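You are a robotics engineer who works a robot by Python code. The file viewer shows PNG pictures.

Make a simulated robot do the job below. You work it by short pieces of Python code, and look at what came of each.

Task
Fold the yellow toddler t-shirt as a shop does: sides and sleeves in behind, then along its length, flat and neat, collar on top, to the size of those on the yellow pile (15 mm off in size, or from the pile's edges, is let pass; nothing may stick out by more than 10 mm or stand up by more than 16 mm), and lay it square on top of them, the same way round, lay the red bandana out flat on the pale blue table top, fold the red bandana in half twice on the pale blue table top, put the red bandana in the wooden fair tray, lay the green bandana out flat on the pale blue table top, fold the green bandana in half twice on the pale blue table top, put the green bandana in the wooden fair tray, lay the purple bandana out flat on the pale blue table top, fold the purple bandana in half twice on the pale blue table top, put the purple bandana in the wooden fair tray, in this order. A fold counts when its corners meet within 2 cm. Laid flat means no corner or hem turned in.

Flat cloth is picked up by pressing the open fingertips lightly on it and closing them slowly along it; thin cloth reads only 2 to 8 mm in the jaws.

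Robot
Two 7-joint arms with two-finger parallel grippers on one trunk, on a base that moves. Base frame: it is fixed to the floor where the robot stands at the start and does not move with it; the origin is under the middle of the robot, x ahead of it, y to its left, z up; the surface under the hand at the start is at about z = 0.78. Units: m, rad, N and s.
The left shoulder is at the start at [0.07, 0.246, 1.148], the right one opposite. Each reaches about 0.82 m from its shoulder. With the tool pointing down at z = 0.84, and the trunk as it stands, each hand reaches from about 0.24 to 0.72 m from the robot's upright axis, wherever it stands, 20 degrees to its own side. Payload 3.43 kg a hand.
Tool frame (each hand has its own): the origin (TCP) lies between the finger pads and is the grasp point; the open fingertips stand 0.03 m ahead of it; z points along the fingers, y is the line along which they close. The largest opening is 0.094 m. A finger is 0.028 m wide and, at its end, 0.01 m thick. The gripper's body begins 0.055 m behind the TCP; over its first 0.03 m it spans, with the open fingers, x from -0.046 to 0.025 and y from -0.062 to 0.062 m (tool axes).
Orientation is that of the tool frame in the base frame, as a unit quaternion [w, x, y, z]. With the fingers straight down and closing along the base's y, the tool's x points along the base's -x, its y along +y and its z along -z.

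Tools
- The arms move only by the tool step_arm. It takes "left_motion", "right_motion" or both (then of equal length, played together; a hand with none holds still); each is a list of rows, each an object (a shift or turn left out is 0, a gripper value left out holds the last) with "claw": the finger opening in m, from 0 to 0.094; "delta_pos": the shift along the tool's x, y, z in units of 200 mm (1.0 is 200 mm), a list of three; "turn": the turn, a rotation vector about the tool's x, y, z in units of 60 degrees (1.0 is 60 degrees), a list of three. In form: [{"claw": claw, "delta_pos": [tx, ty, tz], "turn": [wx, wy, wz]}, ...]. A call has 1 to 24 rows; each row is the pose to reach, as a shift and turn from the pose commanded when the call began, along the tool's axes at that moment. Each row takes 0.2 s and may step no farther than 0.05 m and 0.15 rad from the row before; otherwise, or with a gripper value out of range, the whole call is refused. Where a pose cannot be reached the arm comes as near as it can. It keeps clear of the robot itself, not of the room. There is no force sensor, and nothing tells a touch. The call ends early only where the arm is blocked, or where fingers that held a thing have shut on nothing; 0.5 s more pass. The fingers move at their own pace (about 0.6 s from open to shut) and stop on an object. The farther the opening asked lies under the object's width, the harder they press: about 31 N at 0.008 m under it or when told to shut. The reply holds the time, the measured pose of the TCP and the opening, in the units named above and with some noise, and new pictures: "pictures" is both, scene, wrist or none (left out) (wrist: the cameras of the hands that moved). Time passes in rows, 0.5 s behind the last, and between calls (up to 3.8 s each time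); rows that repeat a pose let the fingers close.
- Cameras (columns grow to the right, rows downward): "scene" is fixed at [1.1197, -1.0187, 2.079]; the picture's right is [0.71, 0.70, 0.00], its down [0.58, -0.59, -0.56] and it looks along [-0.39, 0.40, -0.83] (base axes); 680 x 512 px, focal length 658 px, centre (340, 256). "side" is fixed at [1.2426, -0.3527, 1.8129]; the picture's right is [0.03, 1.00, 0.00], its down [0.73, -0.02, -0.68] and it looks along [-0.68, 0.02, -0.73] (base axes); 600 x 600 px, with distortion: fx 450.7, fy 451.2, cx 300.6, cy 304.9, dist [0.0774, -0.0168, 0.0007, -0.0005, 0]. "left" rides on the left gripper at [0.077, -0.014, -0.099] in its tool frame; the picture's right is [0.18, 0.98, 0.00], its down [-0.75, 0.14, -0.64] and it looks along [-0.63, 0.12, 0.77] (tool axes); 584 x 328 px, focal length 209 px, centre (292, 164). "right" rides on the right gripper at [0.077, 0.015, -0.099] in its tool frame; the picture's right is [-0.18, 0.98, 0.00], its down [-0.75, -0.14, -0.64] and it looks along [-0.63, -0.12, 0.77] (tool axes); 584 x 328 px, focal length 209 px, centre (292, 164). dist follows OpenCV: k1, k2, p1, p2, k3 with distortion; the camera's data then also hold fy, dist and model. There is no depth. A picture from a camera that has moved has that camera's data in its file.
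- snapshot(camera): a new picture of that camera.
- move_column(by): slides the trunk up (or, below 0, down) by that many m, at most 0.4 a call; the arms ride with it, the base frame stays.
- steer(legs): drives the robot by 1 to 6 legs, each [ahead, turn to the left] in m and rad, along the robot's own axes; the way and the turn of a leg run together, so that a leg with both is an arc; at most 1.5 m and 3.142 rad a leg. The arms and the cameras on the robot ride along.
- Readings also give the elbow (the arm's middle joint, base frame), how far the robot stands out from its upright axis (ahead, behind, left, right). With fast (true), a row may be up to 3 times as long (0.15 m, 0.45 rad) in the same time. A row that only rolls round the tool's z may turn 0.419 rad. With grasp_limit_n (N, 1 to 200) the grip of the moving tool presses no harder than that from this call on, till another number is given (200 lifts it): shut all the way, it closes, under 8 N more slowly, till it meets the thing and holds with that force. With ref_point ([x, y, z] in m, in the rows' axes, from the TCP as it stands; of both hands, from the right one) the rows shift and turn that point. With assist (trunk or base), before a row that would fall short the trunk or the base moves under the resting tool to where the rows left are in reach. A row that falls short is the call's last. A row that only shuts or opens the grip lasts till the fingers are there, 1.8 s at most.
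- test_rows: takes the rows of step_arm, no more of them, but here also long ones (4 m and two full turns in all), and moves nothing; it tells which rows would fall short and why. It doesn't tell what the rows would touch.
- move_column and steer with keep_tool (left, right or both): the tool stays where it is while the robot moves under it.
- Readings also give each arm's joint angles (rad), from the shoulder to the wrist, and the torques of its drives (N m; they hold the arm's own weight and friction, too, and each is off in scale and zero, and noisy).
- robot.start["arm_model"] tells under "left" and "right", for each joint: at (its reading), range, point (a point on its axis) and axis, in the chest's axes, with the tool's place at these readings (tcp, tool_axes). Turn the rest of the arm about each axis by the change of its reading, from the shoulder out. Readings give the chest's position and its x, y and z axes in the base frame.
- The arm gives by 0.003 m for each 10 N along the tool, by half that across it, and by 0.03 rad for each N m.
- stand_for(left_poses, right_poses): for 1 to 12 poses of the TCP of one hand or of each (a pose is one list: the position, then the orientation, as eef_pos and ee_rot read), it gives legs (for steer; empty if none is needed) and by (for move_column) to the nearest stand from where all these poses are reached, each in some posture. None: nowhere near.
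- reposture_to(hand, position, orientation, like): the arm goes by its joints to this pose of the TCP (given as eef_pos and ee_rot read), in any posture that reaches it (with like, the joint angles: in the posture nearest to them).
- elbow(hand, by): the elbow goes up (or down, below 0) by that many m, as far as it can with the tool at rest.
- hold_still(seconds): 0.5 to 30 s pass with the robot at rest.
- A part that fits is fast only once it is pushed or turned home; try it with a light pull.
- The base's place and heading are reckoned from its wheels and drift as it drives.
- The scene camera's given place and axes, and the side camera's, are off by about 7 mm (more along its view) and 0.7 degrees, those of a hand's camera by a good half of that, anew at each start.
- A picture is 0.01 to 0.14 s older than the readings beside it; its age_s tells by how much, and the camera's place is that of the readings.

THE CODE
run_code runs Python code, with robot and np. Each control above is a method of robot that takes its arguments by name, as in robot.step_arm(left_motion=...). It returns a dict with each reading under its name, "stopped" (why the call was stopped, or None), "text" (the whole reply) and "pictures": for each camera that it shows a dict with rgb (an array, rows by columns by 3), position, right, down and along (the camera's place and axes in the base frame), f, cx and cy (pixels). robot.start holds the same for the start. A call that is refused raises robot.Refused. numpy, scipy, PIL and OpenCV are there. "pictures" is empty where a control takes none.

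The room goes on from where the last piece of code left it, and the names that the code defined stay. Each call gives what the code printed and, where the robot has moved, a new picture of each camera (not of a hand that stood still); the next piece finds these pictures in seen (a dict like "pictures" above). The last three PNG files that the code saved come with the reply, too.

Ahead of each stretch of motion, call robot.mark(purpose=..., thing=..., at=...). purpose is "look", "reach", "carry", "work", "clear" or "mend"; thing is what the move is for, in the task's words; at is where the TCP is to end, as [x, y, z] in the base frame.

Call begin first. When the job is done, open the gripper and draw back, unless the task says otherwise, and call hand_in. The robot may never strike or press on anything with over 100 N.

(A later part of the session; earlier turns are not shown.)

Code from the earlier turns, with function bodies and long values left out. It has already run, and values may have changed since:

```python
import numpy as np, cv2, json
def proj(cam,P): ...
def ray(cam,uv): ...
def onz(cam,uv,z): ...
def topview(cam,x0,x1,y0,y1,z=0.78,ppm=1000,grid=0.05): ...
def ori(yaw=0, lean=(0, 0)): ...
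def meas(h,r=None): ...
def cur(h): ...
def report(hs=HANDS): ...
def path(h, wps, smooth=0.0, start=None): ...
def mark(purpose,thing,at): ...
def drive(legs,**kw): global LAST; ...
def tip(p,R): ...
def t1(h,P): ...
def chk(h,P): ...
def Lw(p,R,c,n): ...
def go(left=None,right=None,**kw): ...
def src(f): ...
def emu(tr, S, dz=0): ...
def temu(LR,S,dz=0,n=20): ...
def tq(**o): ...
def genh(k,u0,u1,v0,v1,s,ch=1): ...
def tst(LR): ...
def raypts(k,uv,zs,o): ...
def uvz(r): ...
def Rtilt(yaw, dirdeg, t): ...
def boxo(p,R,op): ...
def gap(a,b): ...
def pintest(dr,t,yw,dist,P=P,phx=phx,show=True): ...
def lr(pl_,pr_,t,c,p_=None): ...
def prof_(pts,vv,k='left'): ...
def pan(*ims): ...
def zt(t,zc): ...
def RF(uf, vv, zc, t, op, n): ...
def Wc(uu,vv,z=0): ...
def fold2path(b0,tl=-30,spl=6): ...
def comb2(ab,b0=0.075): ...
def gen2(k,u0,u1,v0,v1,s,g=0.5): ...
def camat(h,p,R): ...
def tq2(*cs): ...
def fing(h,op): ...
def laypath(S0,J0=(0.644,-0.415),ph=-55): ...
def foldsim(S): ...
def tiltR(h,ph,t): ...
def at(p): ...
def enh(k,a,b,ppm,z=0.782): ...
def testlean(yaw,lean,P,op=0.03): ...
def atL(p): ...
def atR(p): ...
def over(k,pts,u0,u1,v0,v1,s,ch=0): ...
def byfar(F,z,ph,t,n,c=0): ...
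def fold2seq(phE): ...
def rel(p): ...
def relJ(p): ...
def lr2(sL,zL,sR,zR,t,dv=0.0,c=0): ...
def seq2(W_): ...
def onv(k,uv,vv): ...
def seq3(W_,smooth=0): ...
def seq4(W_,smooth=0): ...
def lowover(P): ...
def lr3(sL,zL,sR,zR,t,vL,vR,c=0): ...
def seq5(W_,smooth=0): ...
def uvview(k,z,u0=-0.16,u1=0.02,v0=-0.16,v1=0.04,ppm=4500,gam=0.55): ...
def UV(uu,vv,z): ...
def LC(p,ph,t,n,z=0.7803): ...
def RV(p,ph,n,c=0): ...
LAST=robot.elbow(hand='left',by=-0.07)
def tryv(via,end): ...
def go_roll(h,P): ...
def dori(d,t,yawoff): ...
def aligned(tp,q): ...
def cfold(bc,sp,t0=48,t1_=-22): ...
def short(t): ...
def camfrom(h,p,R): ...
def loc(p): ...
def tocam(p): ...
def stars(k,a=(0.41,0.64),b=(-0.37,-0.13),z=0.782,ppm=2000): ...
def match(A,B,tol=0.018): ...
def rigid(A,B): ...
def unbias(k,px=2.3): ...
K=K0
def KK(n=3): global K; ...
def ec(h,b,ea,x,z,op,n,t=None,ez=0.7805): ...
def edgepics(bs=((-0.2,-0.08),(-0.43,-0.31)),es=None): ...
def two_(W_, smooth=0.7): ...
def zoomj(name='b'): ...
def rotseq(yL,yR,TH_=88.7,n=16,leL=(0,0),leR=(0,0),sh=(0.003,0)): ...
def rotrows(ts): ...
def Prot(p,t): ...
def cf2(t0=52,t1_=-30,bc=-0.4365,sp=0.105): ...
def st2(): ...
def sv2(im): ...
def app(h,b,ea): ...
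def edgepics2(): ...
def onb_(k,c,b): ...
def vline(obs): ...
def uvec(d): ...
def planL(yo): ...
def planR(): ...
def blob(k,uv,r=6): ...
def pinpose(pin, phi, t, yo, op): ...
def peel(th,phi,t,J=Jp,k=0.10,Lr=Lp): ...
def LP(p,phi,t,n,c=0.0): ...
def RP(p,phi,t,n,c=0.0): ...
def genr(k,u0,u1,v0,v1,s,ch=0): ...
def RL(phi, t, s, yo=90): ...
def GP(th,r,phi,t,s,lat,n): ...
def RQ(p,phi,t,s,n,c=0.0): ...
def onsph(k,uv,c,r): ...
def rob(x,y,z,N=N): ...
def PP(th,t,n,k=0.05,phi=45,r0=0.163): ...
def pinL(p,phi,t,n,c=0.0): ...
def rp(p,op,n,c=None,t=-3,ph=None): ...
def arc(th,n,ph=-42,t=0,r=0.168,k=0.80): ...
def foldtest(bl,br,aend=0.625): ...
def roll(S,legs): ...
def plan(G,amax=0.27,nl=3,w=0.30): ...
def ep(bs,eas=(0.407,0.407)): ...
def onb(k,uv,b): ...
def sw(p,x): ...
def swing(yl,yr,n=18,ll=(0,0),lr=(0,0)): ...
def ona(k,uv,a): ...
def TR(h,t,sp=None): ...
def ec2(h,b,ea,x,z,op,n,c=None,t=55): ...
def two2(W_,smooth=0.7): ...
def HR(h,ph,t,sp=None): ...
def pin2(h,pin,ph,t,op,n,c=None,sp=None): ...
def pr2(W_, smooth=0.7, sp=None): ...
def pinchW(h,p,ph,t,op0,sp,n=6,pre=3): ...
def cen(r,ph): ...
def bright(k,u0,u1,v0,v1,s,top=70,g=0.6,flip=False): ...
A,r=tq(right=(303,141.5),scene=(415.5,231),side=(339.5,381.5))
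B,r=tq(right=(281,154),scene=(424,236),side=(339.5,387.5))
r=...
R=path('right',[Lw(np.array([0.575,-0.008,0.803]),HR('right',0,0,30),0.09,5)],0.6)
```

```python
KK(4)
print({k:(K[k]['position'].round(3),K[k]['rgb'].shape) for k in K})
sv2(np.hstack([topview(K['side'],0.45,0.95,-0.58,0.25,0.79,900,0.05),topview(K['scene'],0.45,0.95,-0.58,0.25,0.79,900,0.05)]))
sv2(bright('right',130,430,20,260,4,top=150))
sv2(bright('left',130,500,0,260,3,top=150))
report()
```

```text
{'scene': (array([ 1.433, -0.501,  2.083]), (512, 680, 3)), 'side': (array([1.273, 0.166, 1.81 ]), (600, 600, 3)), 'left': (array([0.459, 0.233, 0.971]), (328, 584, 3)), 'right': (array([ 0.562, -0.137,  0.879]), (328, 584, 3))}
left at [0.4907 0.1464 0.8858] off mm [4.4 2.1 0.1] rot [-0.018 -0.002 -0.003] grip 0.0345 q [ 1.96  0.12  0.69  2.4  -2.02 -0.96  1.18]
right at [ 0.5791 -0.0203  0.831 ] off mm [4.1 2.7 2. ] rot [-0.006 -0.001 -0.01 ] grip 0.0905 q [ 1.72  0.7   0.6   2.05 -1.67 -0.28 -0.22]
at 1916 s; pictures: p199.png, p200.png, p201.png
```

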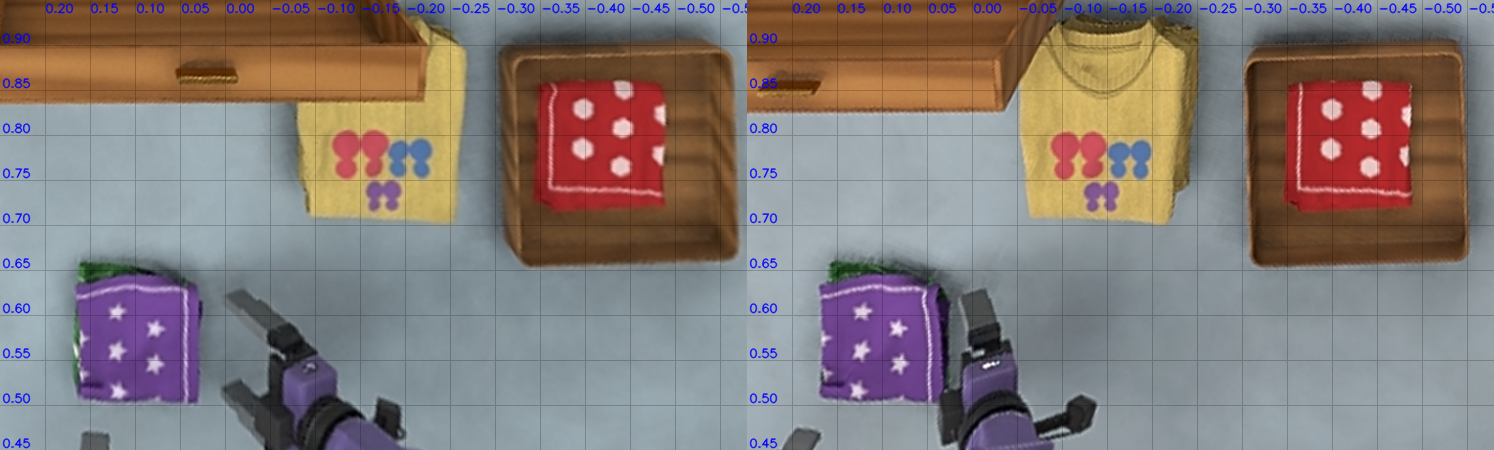

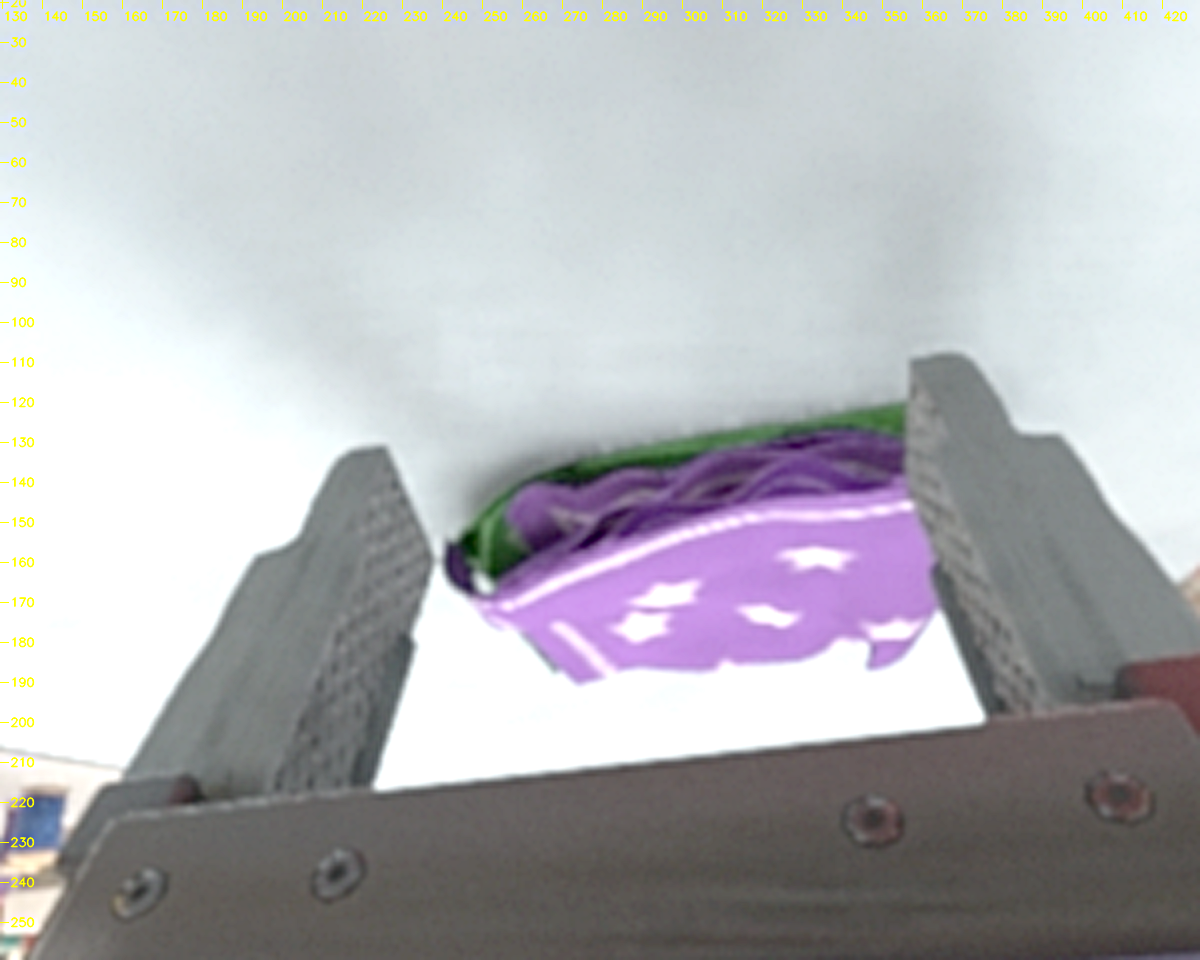

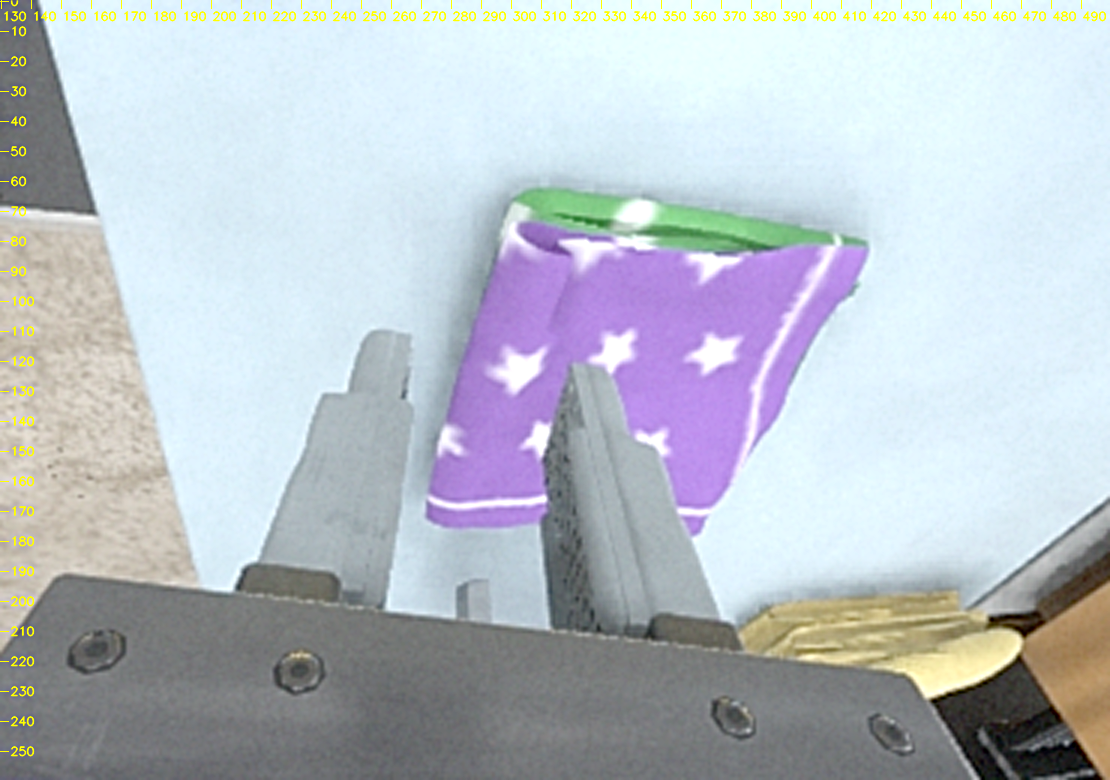

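```python
KK(10)
def rot180(k,u0,u1,v0,v1,s,top=150,g=0.6):
    r=K[k]['rgb'][v0:v1,u0:u1].astype(float)
    im=(np.clip(r/top,0,1)**g*255).astype(np.uint8)
    im=cv2.resize(im,None,fx=s,fy=s,interpolation=cv2.INTER_LANCZOS4)
    b=cv2.GaussianBlur(im,(0,0),s*0.8);im=cv2.addWeighted(im,1.7,b,-0.7,0)
    im=np.ascontiguousarray(im[::-1,::-1])
    for uu in range((u0//10+1)*10,u1,10):
        x=int((u1-uu)*s);cv2.line(im,(x,0),(x,8),(255,0,0),1);cv2.putText(im,str(uu),(x-12,20),0,0.4,(255,0,0),1)
    for vv in range((v0//10+1)*10,v1,10):
        y=int((v1-vv)*s);cv2.line(im,(0,y),(8,y),(255,0,0),1);cv2.putText(im,str(vv),(10,y+4),0,0.4,(255,0,0),1)
    return im
sv2(rot180('right',230,370,110,195,10,top=110))
sv2(np.hstack([topview(K['side'],0.48,0.68,-0.01,0.19,0.80,3500,0.02),topview(K['scene'],0.48,0.68,-0.01,0.19,0.80,3500,0.02)]))
for f in (TR,Lw,uvec,emu,tst,gap,chk,report,cur,meas): print(src(f))
```

```text
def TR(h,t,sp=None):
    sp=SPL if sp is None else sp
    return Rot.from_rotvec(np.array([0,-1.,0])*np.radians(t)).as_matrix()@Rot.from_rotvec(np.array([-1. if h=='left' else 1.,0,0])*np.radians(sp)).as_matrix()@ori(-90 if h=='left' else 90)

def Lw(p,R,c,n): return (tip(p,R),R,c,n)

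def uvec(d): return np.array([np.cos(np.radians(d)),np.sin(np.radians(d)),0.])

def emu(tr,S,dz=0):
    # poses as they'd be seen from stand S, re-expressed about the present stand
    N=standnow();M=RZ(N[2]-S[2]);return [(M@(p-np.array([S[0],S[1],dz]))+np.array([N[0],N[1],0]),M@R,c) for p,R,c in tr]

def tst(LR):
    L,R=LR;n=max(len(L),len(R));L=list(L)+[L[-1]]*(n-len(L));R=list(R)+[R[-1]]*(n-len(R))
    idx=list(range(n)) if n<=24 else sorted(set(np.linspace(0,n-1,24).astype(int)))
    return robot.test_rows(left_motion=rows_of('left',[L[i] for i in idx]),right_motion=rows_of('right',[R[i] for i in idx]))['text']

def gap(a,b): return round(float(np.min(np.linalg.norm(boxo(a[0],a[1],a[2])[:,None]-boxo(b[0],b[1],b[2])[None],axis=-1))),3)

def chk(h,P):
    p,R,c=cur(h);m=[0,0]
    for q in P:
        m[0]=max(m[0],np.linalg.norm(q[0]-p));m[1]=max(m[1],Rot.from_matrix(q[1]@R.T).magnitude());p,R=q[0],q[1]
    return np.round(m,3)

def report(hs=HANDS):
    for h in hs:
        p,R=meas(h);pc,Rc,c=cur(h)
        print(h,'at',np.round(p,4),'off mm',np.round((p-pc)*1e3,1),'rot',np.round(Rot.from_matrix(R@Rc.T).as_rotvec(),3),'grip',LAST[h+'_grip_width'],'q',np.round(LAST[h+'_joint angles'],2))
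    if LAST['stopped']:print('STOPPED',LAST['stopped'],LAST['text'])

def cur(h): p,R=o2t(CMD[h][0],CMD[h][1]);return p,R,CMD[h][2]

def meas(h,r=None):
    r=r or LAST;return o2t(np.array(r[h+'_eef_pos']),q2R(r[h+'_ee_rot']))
at 1916 s; pictures: p202.png, p203.png
```

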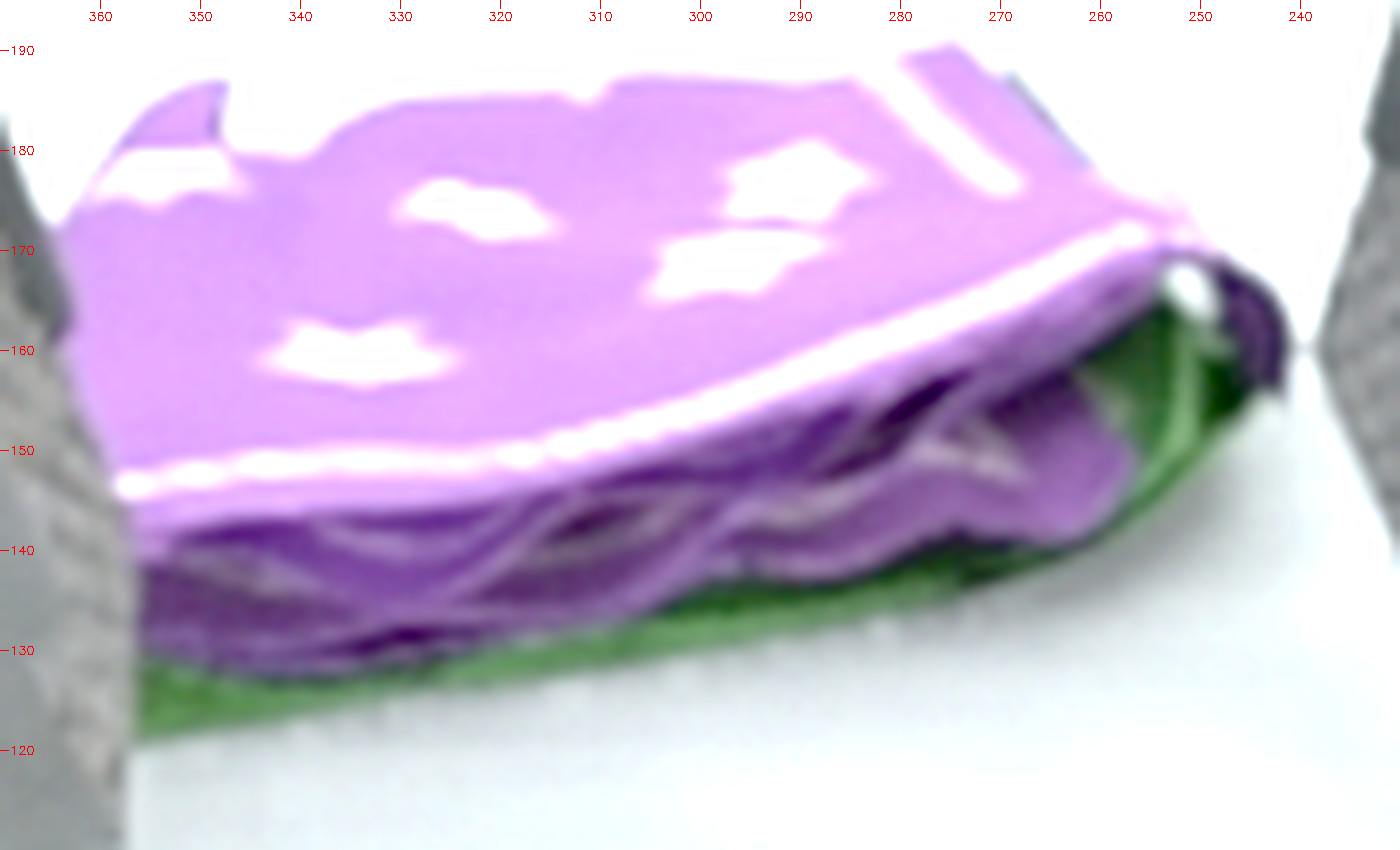

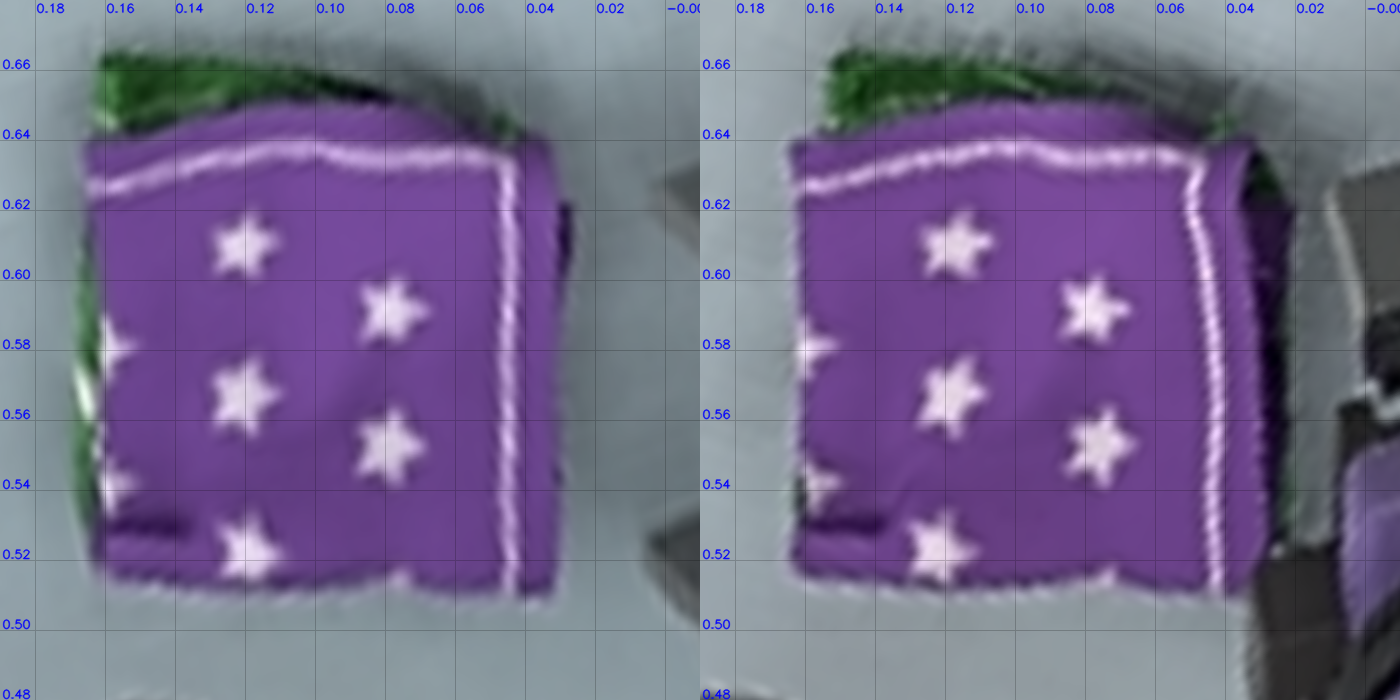

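```python
print(src(onz));print(src(tip));print(src(boxo));print(src(ori))
for nm,z,pts in(('green edge',0.781,[(357,121),(345,123.5),(330,126),(315,128.5),(300,131.5),(285,134),(275,135.5)]),
  ('green top',0.785,[(357,125),(345,126.5),(330,128)]),
  ('P4',0.787,[(357,129.5),(345,128),(338,127.5),(325,129.5),(315,131),(305,134),(290,138),(275,141.5),(263,141),(257,148)]),
  ('P4',0.790,[(305,134),(290,138),(275,141.5),(263,141),(257,148)]),
  ('P3',0.795,[(295,145),(285,147),(278,151)]),('P3',0.803,[(272,158),(260,164)]),
  ('P1',0.797,[(357,140),(340,143),(320,144.5)]),('P1',0.803,[(300,150),(280,159)]),('P1',0.809,[(280,159),(260,167)])):
    print(nm,z,[tuple(np.round(onz(K['right'],np.array(p,float),z)[:2],4).tolist()) for p in pts])
def enh(im,top=130,g=0.6): return (np.clip(im.astype(float)/top,0,1)**g*255).astype(np.uint8)
sv2(np.hstack([enh(topview(K[k],0.49,0.67,0.0,0.08,0.787,5000,0.01),150) for k in('side','scene','right')]))
```

```text
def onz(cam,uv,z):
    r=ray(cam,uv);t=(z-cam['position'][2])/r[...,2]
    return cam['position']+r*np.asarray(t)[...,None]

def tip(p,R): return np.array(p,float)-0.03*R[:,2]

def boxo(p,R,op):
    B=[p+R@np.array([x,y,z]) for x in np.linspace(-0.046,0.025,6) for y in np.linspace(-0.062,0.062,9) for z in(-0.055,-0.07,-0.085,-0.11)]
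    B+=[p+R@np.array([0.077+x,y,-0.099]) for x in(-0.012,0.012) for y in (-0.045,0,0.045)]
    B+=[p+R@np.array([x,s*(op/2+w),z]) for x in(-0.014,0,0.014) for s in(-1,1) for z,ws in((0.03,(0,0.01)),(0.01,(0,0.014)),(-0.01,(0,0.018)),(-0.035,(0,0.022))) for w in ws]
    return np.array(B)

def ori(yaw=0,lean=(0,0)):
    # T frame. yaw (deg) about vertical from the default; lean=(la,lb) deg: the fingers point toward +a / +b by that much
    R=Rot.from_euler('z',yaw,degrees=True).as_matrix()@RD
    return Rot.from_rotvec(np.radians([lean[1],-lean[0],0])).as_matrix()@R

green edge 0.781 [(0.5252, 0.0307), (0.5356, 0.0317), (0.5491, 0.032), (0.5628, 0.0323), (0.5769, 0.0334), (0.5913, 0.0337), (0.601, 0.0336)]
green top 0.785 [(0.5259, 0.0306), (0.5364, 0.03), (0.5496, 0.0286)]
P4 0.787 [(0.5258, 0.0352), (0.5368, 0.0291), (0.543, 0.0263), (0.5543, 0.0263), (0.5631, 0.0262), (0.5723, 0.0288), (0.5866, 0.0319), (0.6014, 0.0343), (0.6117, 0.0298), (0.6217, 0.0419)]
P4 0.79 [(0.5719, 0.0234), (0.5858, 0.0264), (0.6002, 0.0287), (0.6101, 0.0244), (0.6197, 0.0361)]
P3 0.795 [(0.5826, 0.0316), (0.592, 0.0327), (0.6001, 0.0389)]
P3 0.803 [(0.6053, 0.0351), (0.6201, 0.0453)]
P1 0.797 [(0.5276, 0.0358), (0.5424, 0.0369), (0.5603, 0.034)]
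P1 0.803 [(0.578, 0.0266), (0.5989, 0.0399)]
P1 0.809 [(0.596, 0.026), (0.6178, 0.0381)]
at 1916 s; pictures: p204.png
```

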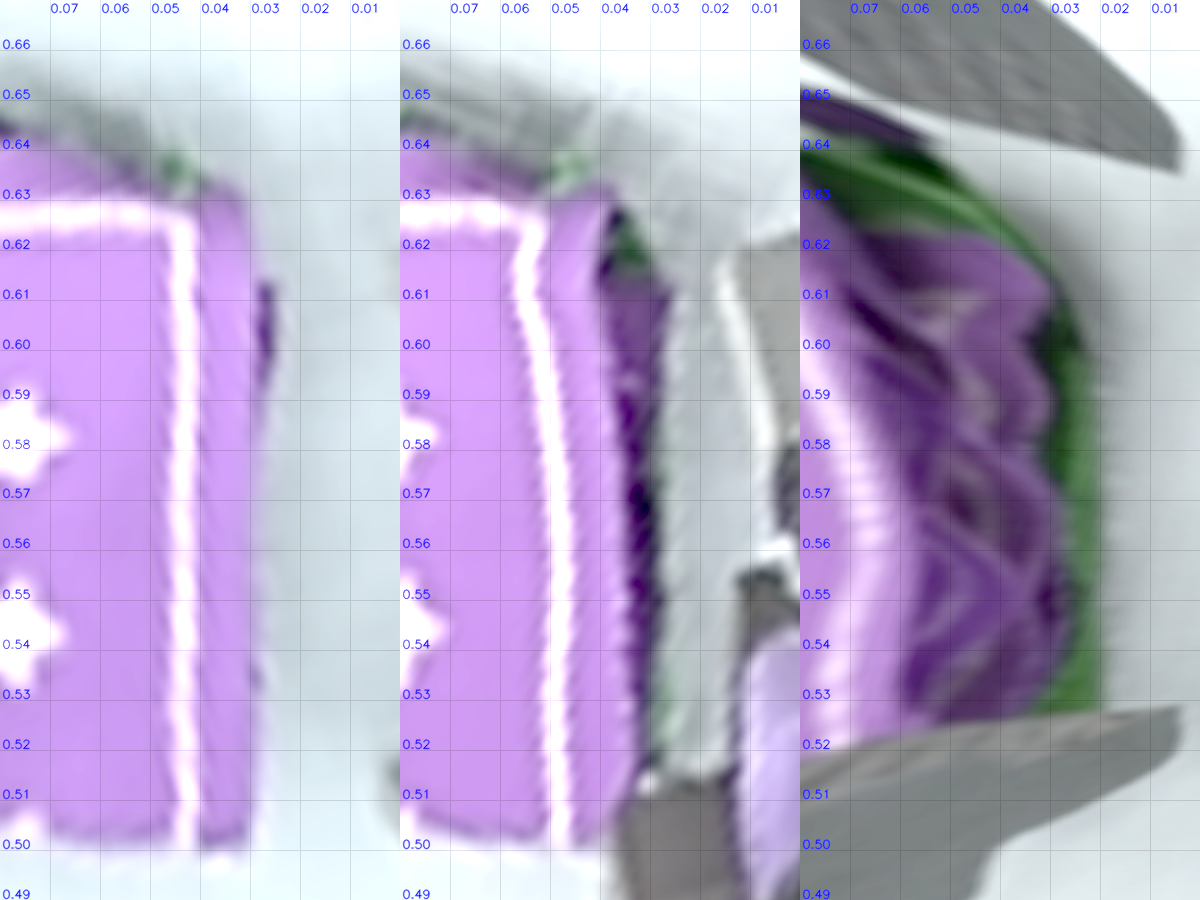

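```python
RLn=HR('left',0,45,0)
Lp=path('left',[pin2('left',np.array([0.470,0.062,0.815]),0,40,0.026,6,sp=0),pin2('left',np.array([0.482,0.045,0.792]),0,45,0.024,3,sp=0)],0.7)
p,R,c=cur('right')
Rp=path('right',[(p+np.array([-0.022,-0.012,0.002]),R,0.016,5),(None,None,None,4)],0.5)
print(tst((Lp,Rp))[:300],min(gap(a_,b_) for a_,b_ in zip(Lp,Rp)),chk('left',Lp))
mark('mend','purple bandana',Lp[-1][0])
go(Lp,Rp)
KK(6)
sv2(rot180('right',225,385,105,200,9,top=130))
sv2(bright('left',170,400,40,220,5,top=190))
```

```text
every row is in reach 0.028 [0.016 0.083]
left at [0.4735 0.0463 0.8238] off mm [4.2 1.3 2.1] rot [-0.022 -0.002 -0.005] grip 0.0255 q [ 1.37 -0.36  0.71  1.94 -1.86 -2.01  1.79]
right at [ 0.557  -0.0316  0.8328] off mm [4.  3.4 1.8] rot [-0.006 -0.001 -0.01 ] grip 0.0165 q [ 1.7   0.78  0.59  2.12 -1.83 -0.31 -0.12]
at 1918 s; pictures: scene, right, left, side, p205.png, p206.png
```

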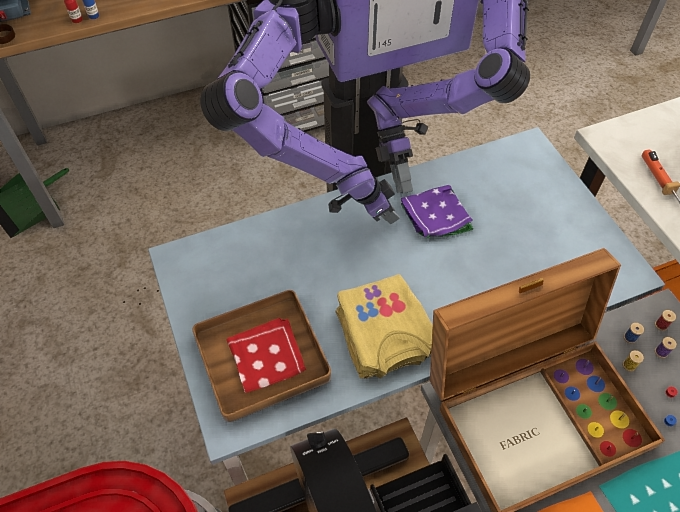

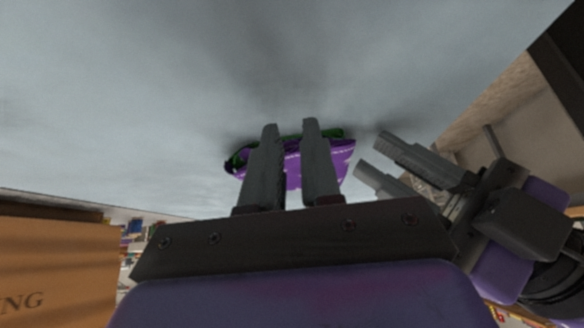

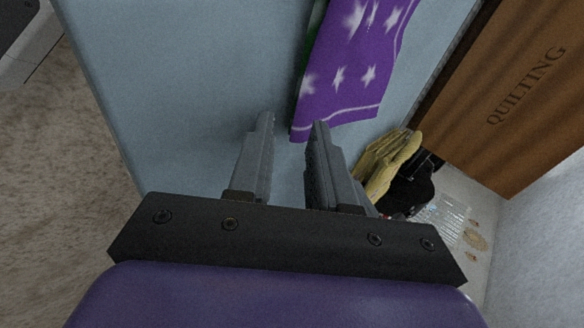

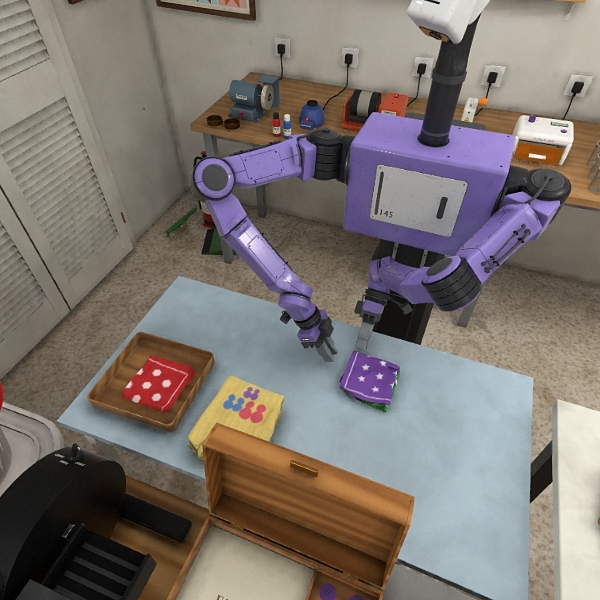

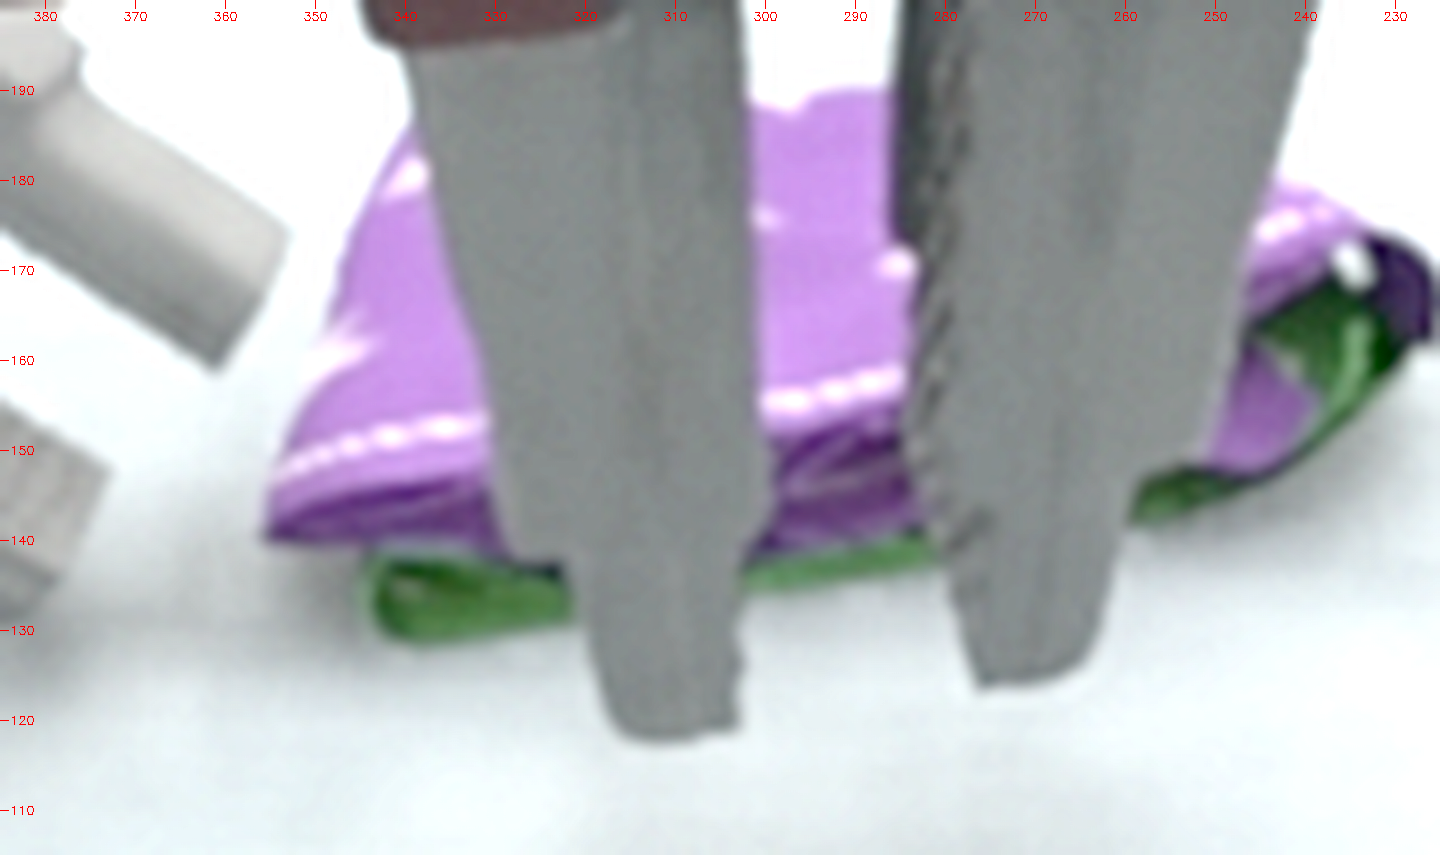

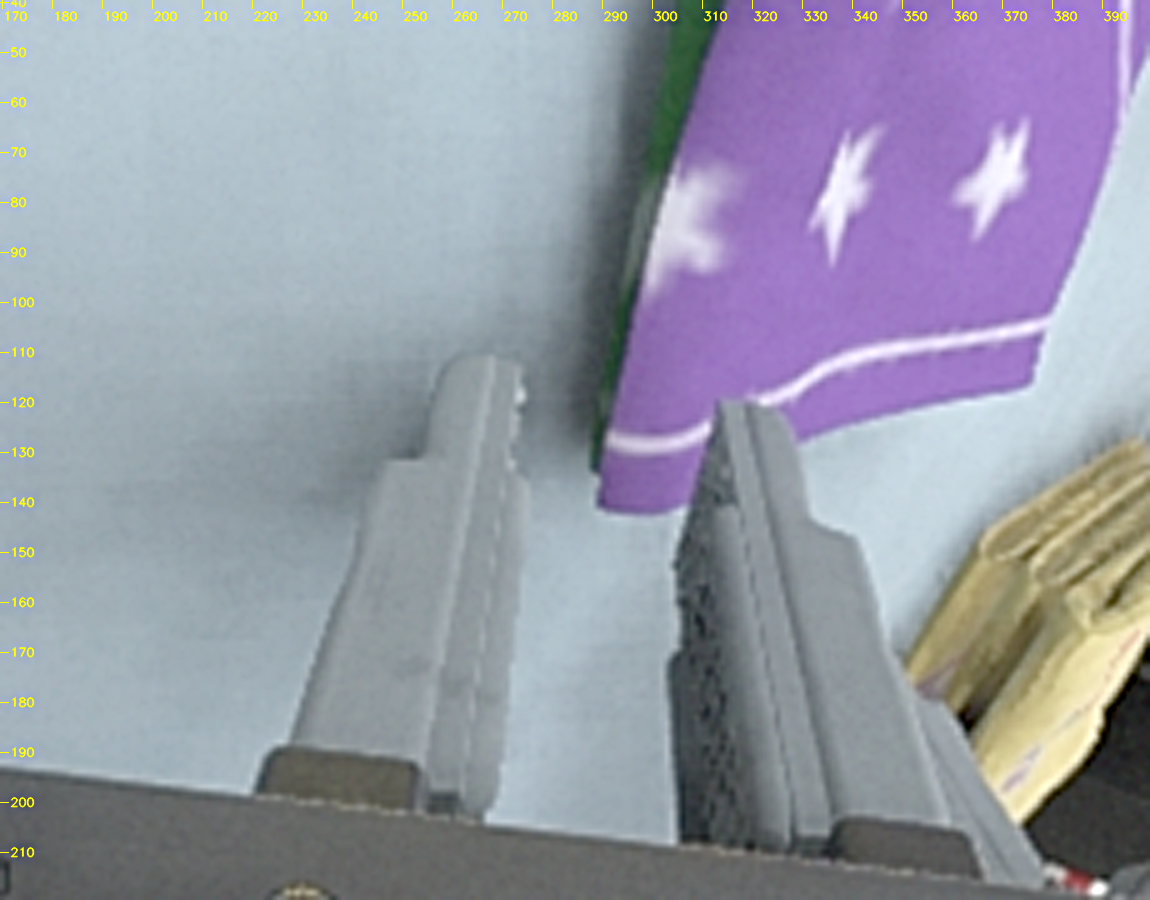

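```python
print('purple corner',tq(right=(356,140),left=(289.5,141.5)))
print('green corner',tq(right=(344,133),left=(287.5,134)))
p,R=meas('left');op=LAST['left_grip_width']
for s in(-1,1):
    for x in(-0.014,0.014):
        q=p+R@np.array([x,s*op/2,0.03]);print(s,x,np.round(q,4),np.round(proj(K['right'],q),1),np.round(proj(K['left'],q),1))
for uv in((340,128.5),(344,133),(340,138.5)):
    r=ray(K['right'],np.array(uv,float));t=(0.031-K['right']['position'][1])/r[1];print(uv,np.round(K['right']['position']+r*t,4))
for uv in((356,140),(345,139.5),(345,145.5),(335,146.5)):
    r=ray(K['right'],np.array(uv,float));t=(0.032-K['right']['position'][1])/r[1];print(uv,np.round(K['right']['position']+r*t,4))
print([ (j['range']) for j in robot.start['arm_model']['left']['joints']] if 'joints' in robot.start['arm_model']['left'] else robot.start['arm_model']['left'])
```

```text
purple corner (array([0.5048, 0.0315, 0.7952]), [0.2, 0.2])
green corner (array([0.5134, 0.0306, 0.7857]), [1.3, 1.3])
-1 -0.014 [0.4857 0.0315 0.7939] [377.2 135.5] [270.4 147.9]
-1 0.014 [0.4858 0.0595 0.7933] [371.5 147.7] [275.3 113.6]
1 -0.014 [0.5037 0.0318 0.812 ] [360.9 156.5] [303.9 153. ]
1 0.014 [0.5038 0.0598 0.8114] [357.1 166.4] [312.9 120.1]
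(340, 128.5) [0.5173 0.031  0.7811]
(344, 133) [0.5145 0.031  0.7865]
(340, 138.5) [0.519  0.031  0.7916]
(356, 140) [0.5049 0.032  0.7951]
(345, 139.5) [0.5145 0.032  0.7929]
(345, 145.5) [0.5156 0.032  0.799 ]
(335, 146.5) [0.5247 0.032  0.7986]
{'at': [2.44014, -0.12619, 0.88, 1.26536, 0.00559, -1.59017, 1.38125], 'range': [[-1.15192, 2.96706], [-0.40143, 2.56563], [-2.56563, 2.56563], [0.03491, 2.51327], [-2.86234, 2.86234], [-2.86234, 2.86234], [-3.00197, 3.00197]], 'point': [[0.0699, 0.1773, 0.0], [0.0699, 0.2465, 0.0], [0.1255, 0.2356, 0.0659], [0.2678, 0.1875, 0.2051], [0.3461, 0.1086, 0.2057], [0.4818, -0.0659, 0.1523], [0.4819, -0.0659, 0.0973]], 'axis': [[0.0, -1.0, 0.0002], [-0.7639, 0.0001, 0.6453], [-0.6402, 0.1257, -0.7579], [0.6405, 0.632, -0.4362], [-0.597, 0.7671, 0.2347], [-0.8509, -0.163, 0.4994], [-0.001, 0.0003, 1.0]], 'slides': [False, False, False, False, False, False, False], 'tcp': [0.482, -0.0659, -0.0377], 'tool_axes': [[-1.0, -0.0001, -0.001], [-0.0001, 1.0, -0.0003], [0.001, -0.0003, -1.0]]}
at 1918 s; pictures: none, as the robot has not moved
```

```python
b_=0.045
W=[pin2('left',np.array([0.497,b_,0.7875]),0,45,0.024,2,sp=0),pin2('left',np.array([0.5085,b_,0.788]),0,45,0.024,2,sp=0),pin2('left',np.array([0.513,b_,0.7925]),0,45,0.022,2,sp=0)]
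pp=np.array([0.5135,b_,0.793])
for op in(0.019,0.015,0.012):W.append(pin2('left',pp,0,45,op,1,sp=0))
W+=[pin2('left',pp,0,45,0.005,1,0.0,sp=0),pin2('left',pp,0,45,0.004,3,0.0,sp=0),pin2('left',pp+np.array([0.004,0,0.020]),0,45,0.004,4,0.0,sp=0)]
Lp=path('left',W,0.0)
mark('mend','purple bandana',Lp[-1][0])
go(Lp,None,grasp_limit_n=200)
KK(6)
sv2(rot180('right',225,385,105,200,9,top=130))
sv2(bright('left',170,400,40,220,5,top=190))
```

```text
left at [0.5014 0.046  0.8373] off mm [3.7 1.  1.7] rot [-0.02   0.002 -0.004] grip 0.0029 q [ 1.32 -0.19  0.82  1.96 -1.96 -2.05  1.64]
at 1923 s; pictures: scene, left, side, p207.png, p208.png
```

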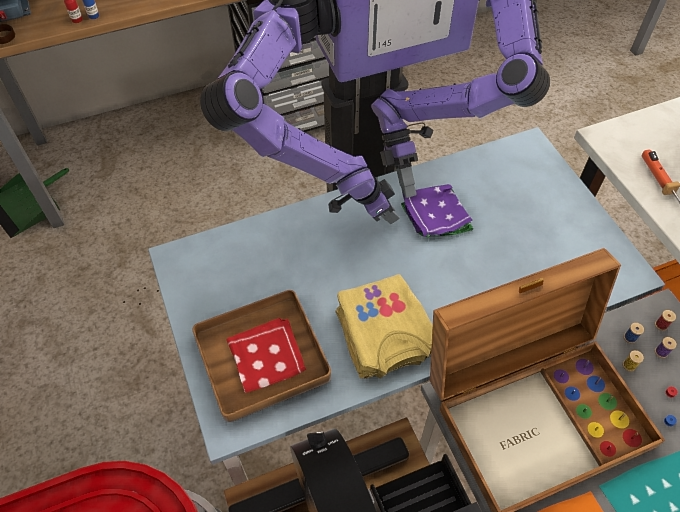

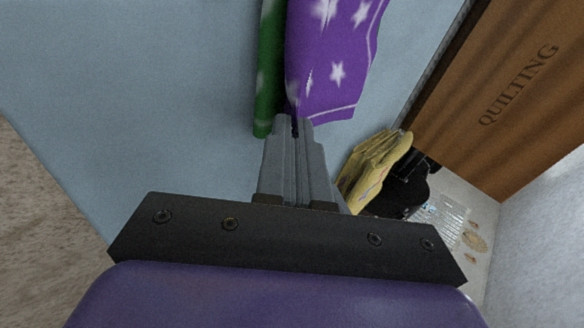

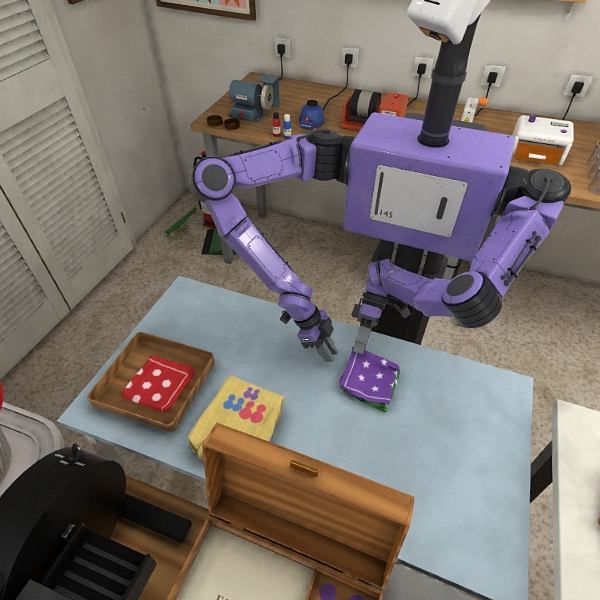

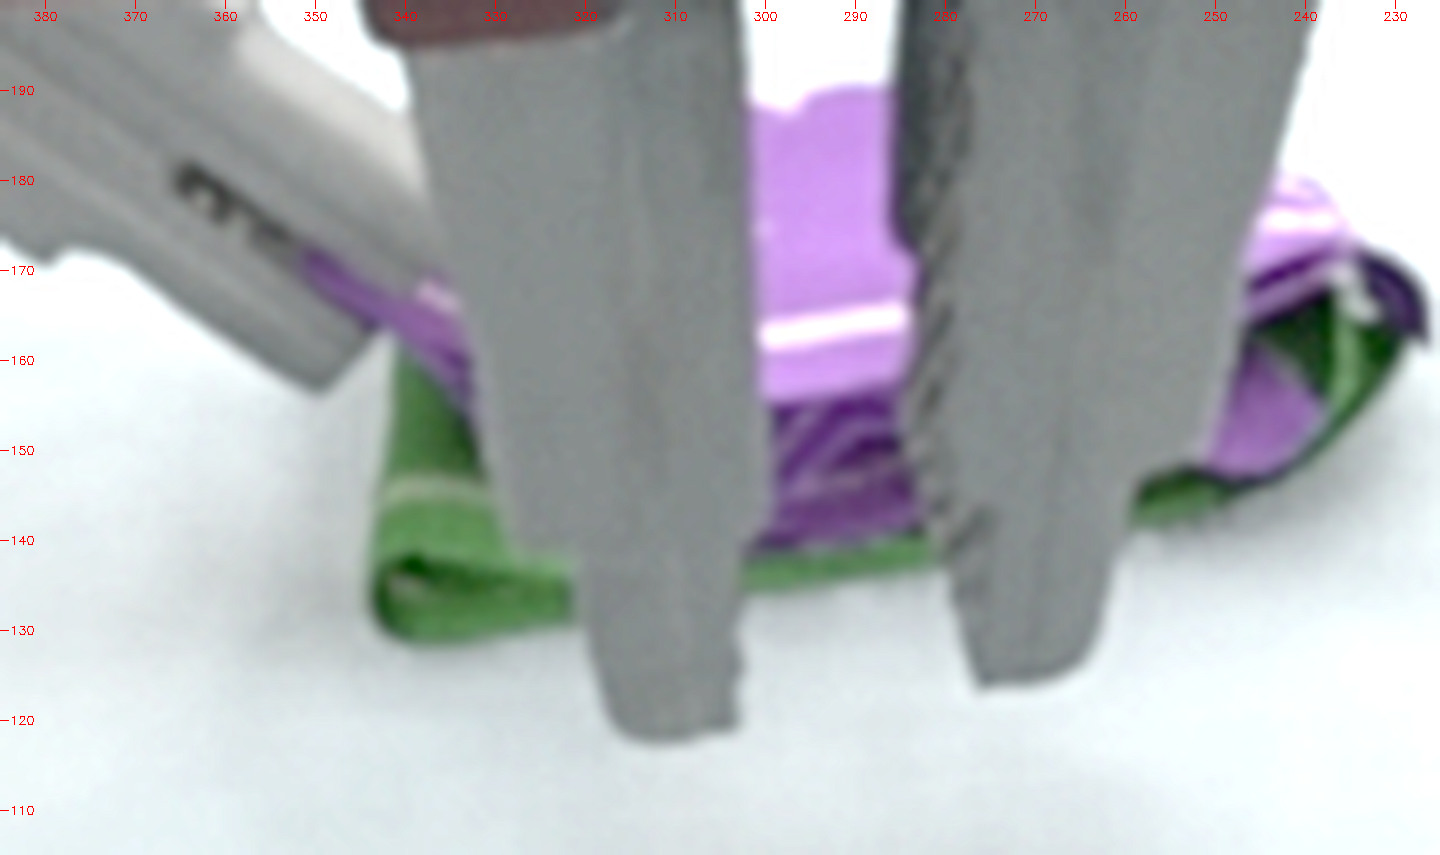

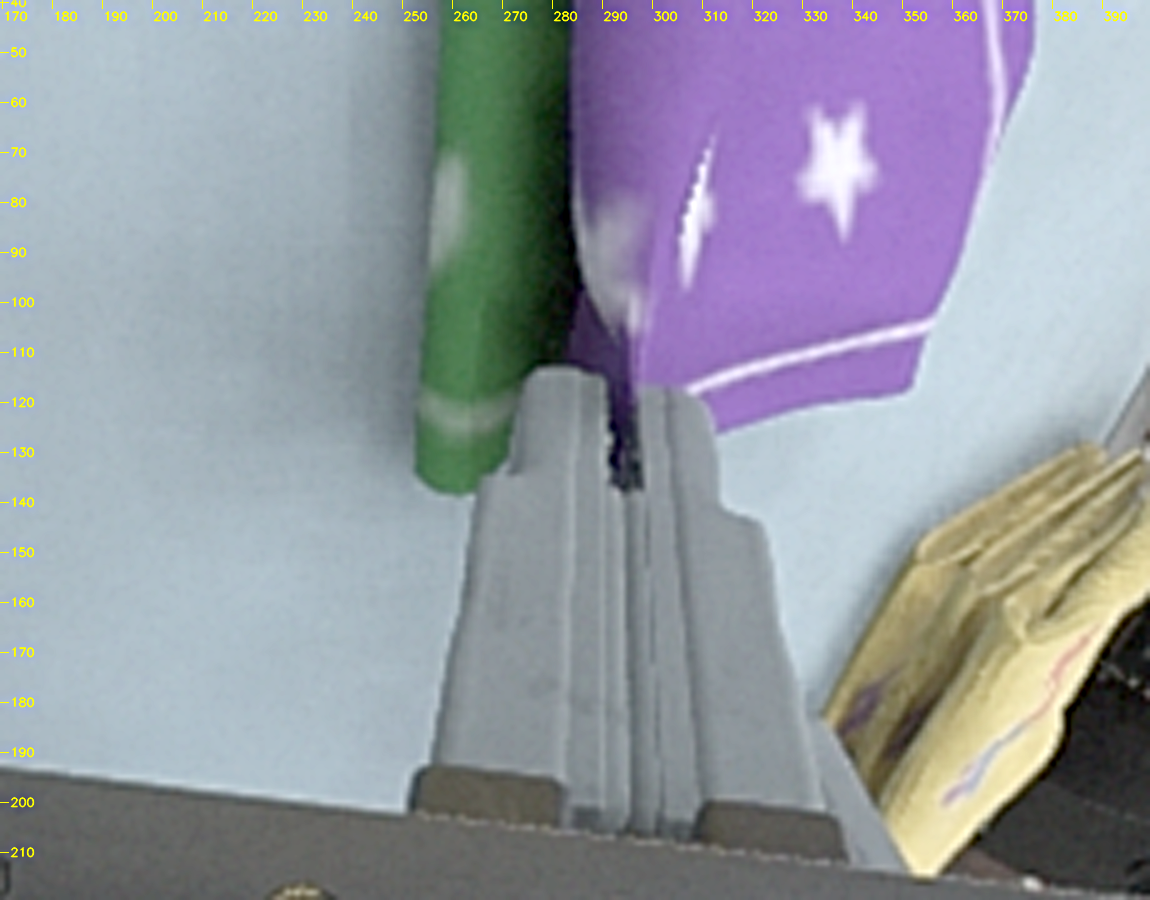

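```python
Lp=path('left',[(None,None,None,6),pin2('left',np.array([0.526,b_,0.835]),0,45,0.004,7,0.0,sp=0)],0.5)
Rp=path('right',[pin2('right',np.array([0.572,-0.012,0.803]),80,44,0.028,11,sp=0),pin2('right',np.array([0.570,0.008,0.793]),90,48,0.030,3,sp=0)],0.6)
Lp=Lp+[Lp[-1]]*(len(Rp)-len(Lp))
s=tst((Lp,Rp));print(s[:400],min(gap(a_,b2) for a_,b2 in zip(Lp,Rp)),chk('right',Rp), min(boxo(*r_)[:,2].min() for r_ in Rp))
if s.startswith('every'):
    mark('mend','purple bandana',Rp[-1][0])
    go(Lp,Rp)
    KK(6)
    sv2(bright('right',170,400,20,200,5,top=130))
    sv2(bright('left',170,400,20,200,5,top=190))
```

```text
every row is in reach 0.024 [0.007 0.132] 0.7855685517452262
left at [0.5104 0.0464 0.8595] off mm [4.2 1.4 1.9] rot [-0.02   0.002 -0.004] grip 0.0029 q [ 1.37 -0.15  0.87  2.02 -1.92 -2.08  1.61]
right at [ 0.5744 -0.0015  0.8264] off mm [4.4 2.8 2.2] rot [-0.004  0.001 -0.011] grip 0.0296 q [ 1.64  0.69  0.53  1.96 -2.46  0.22 -1.31]
at 1926 s; pictures: scene, right, left, side, p209.png, p210.png
```

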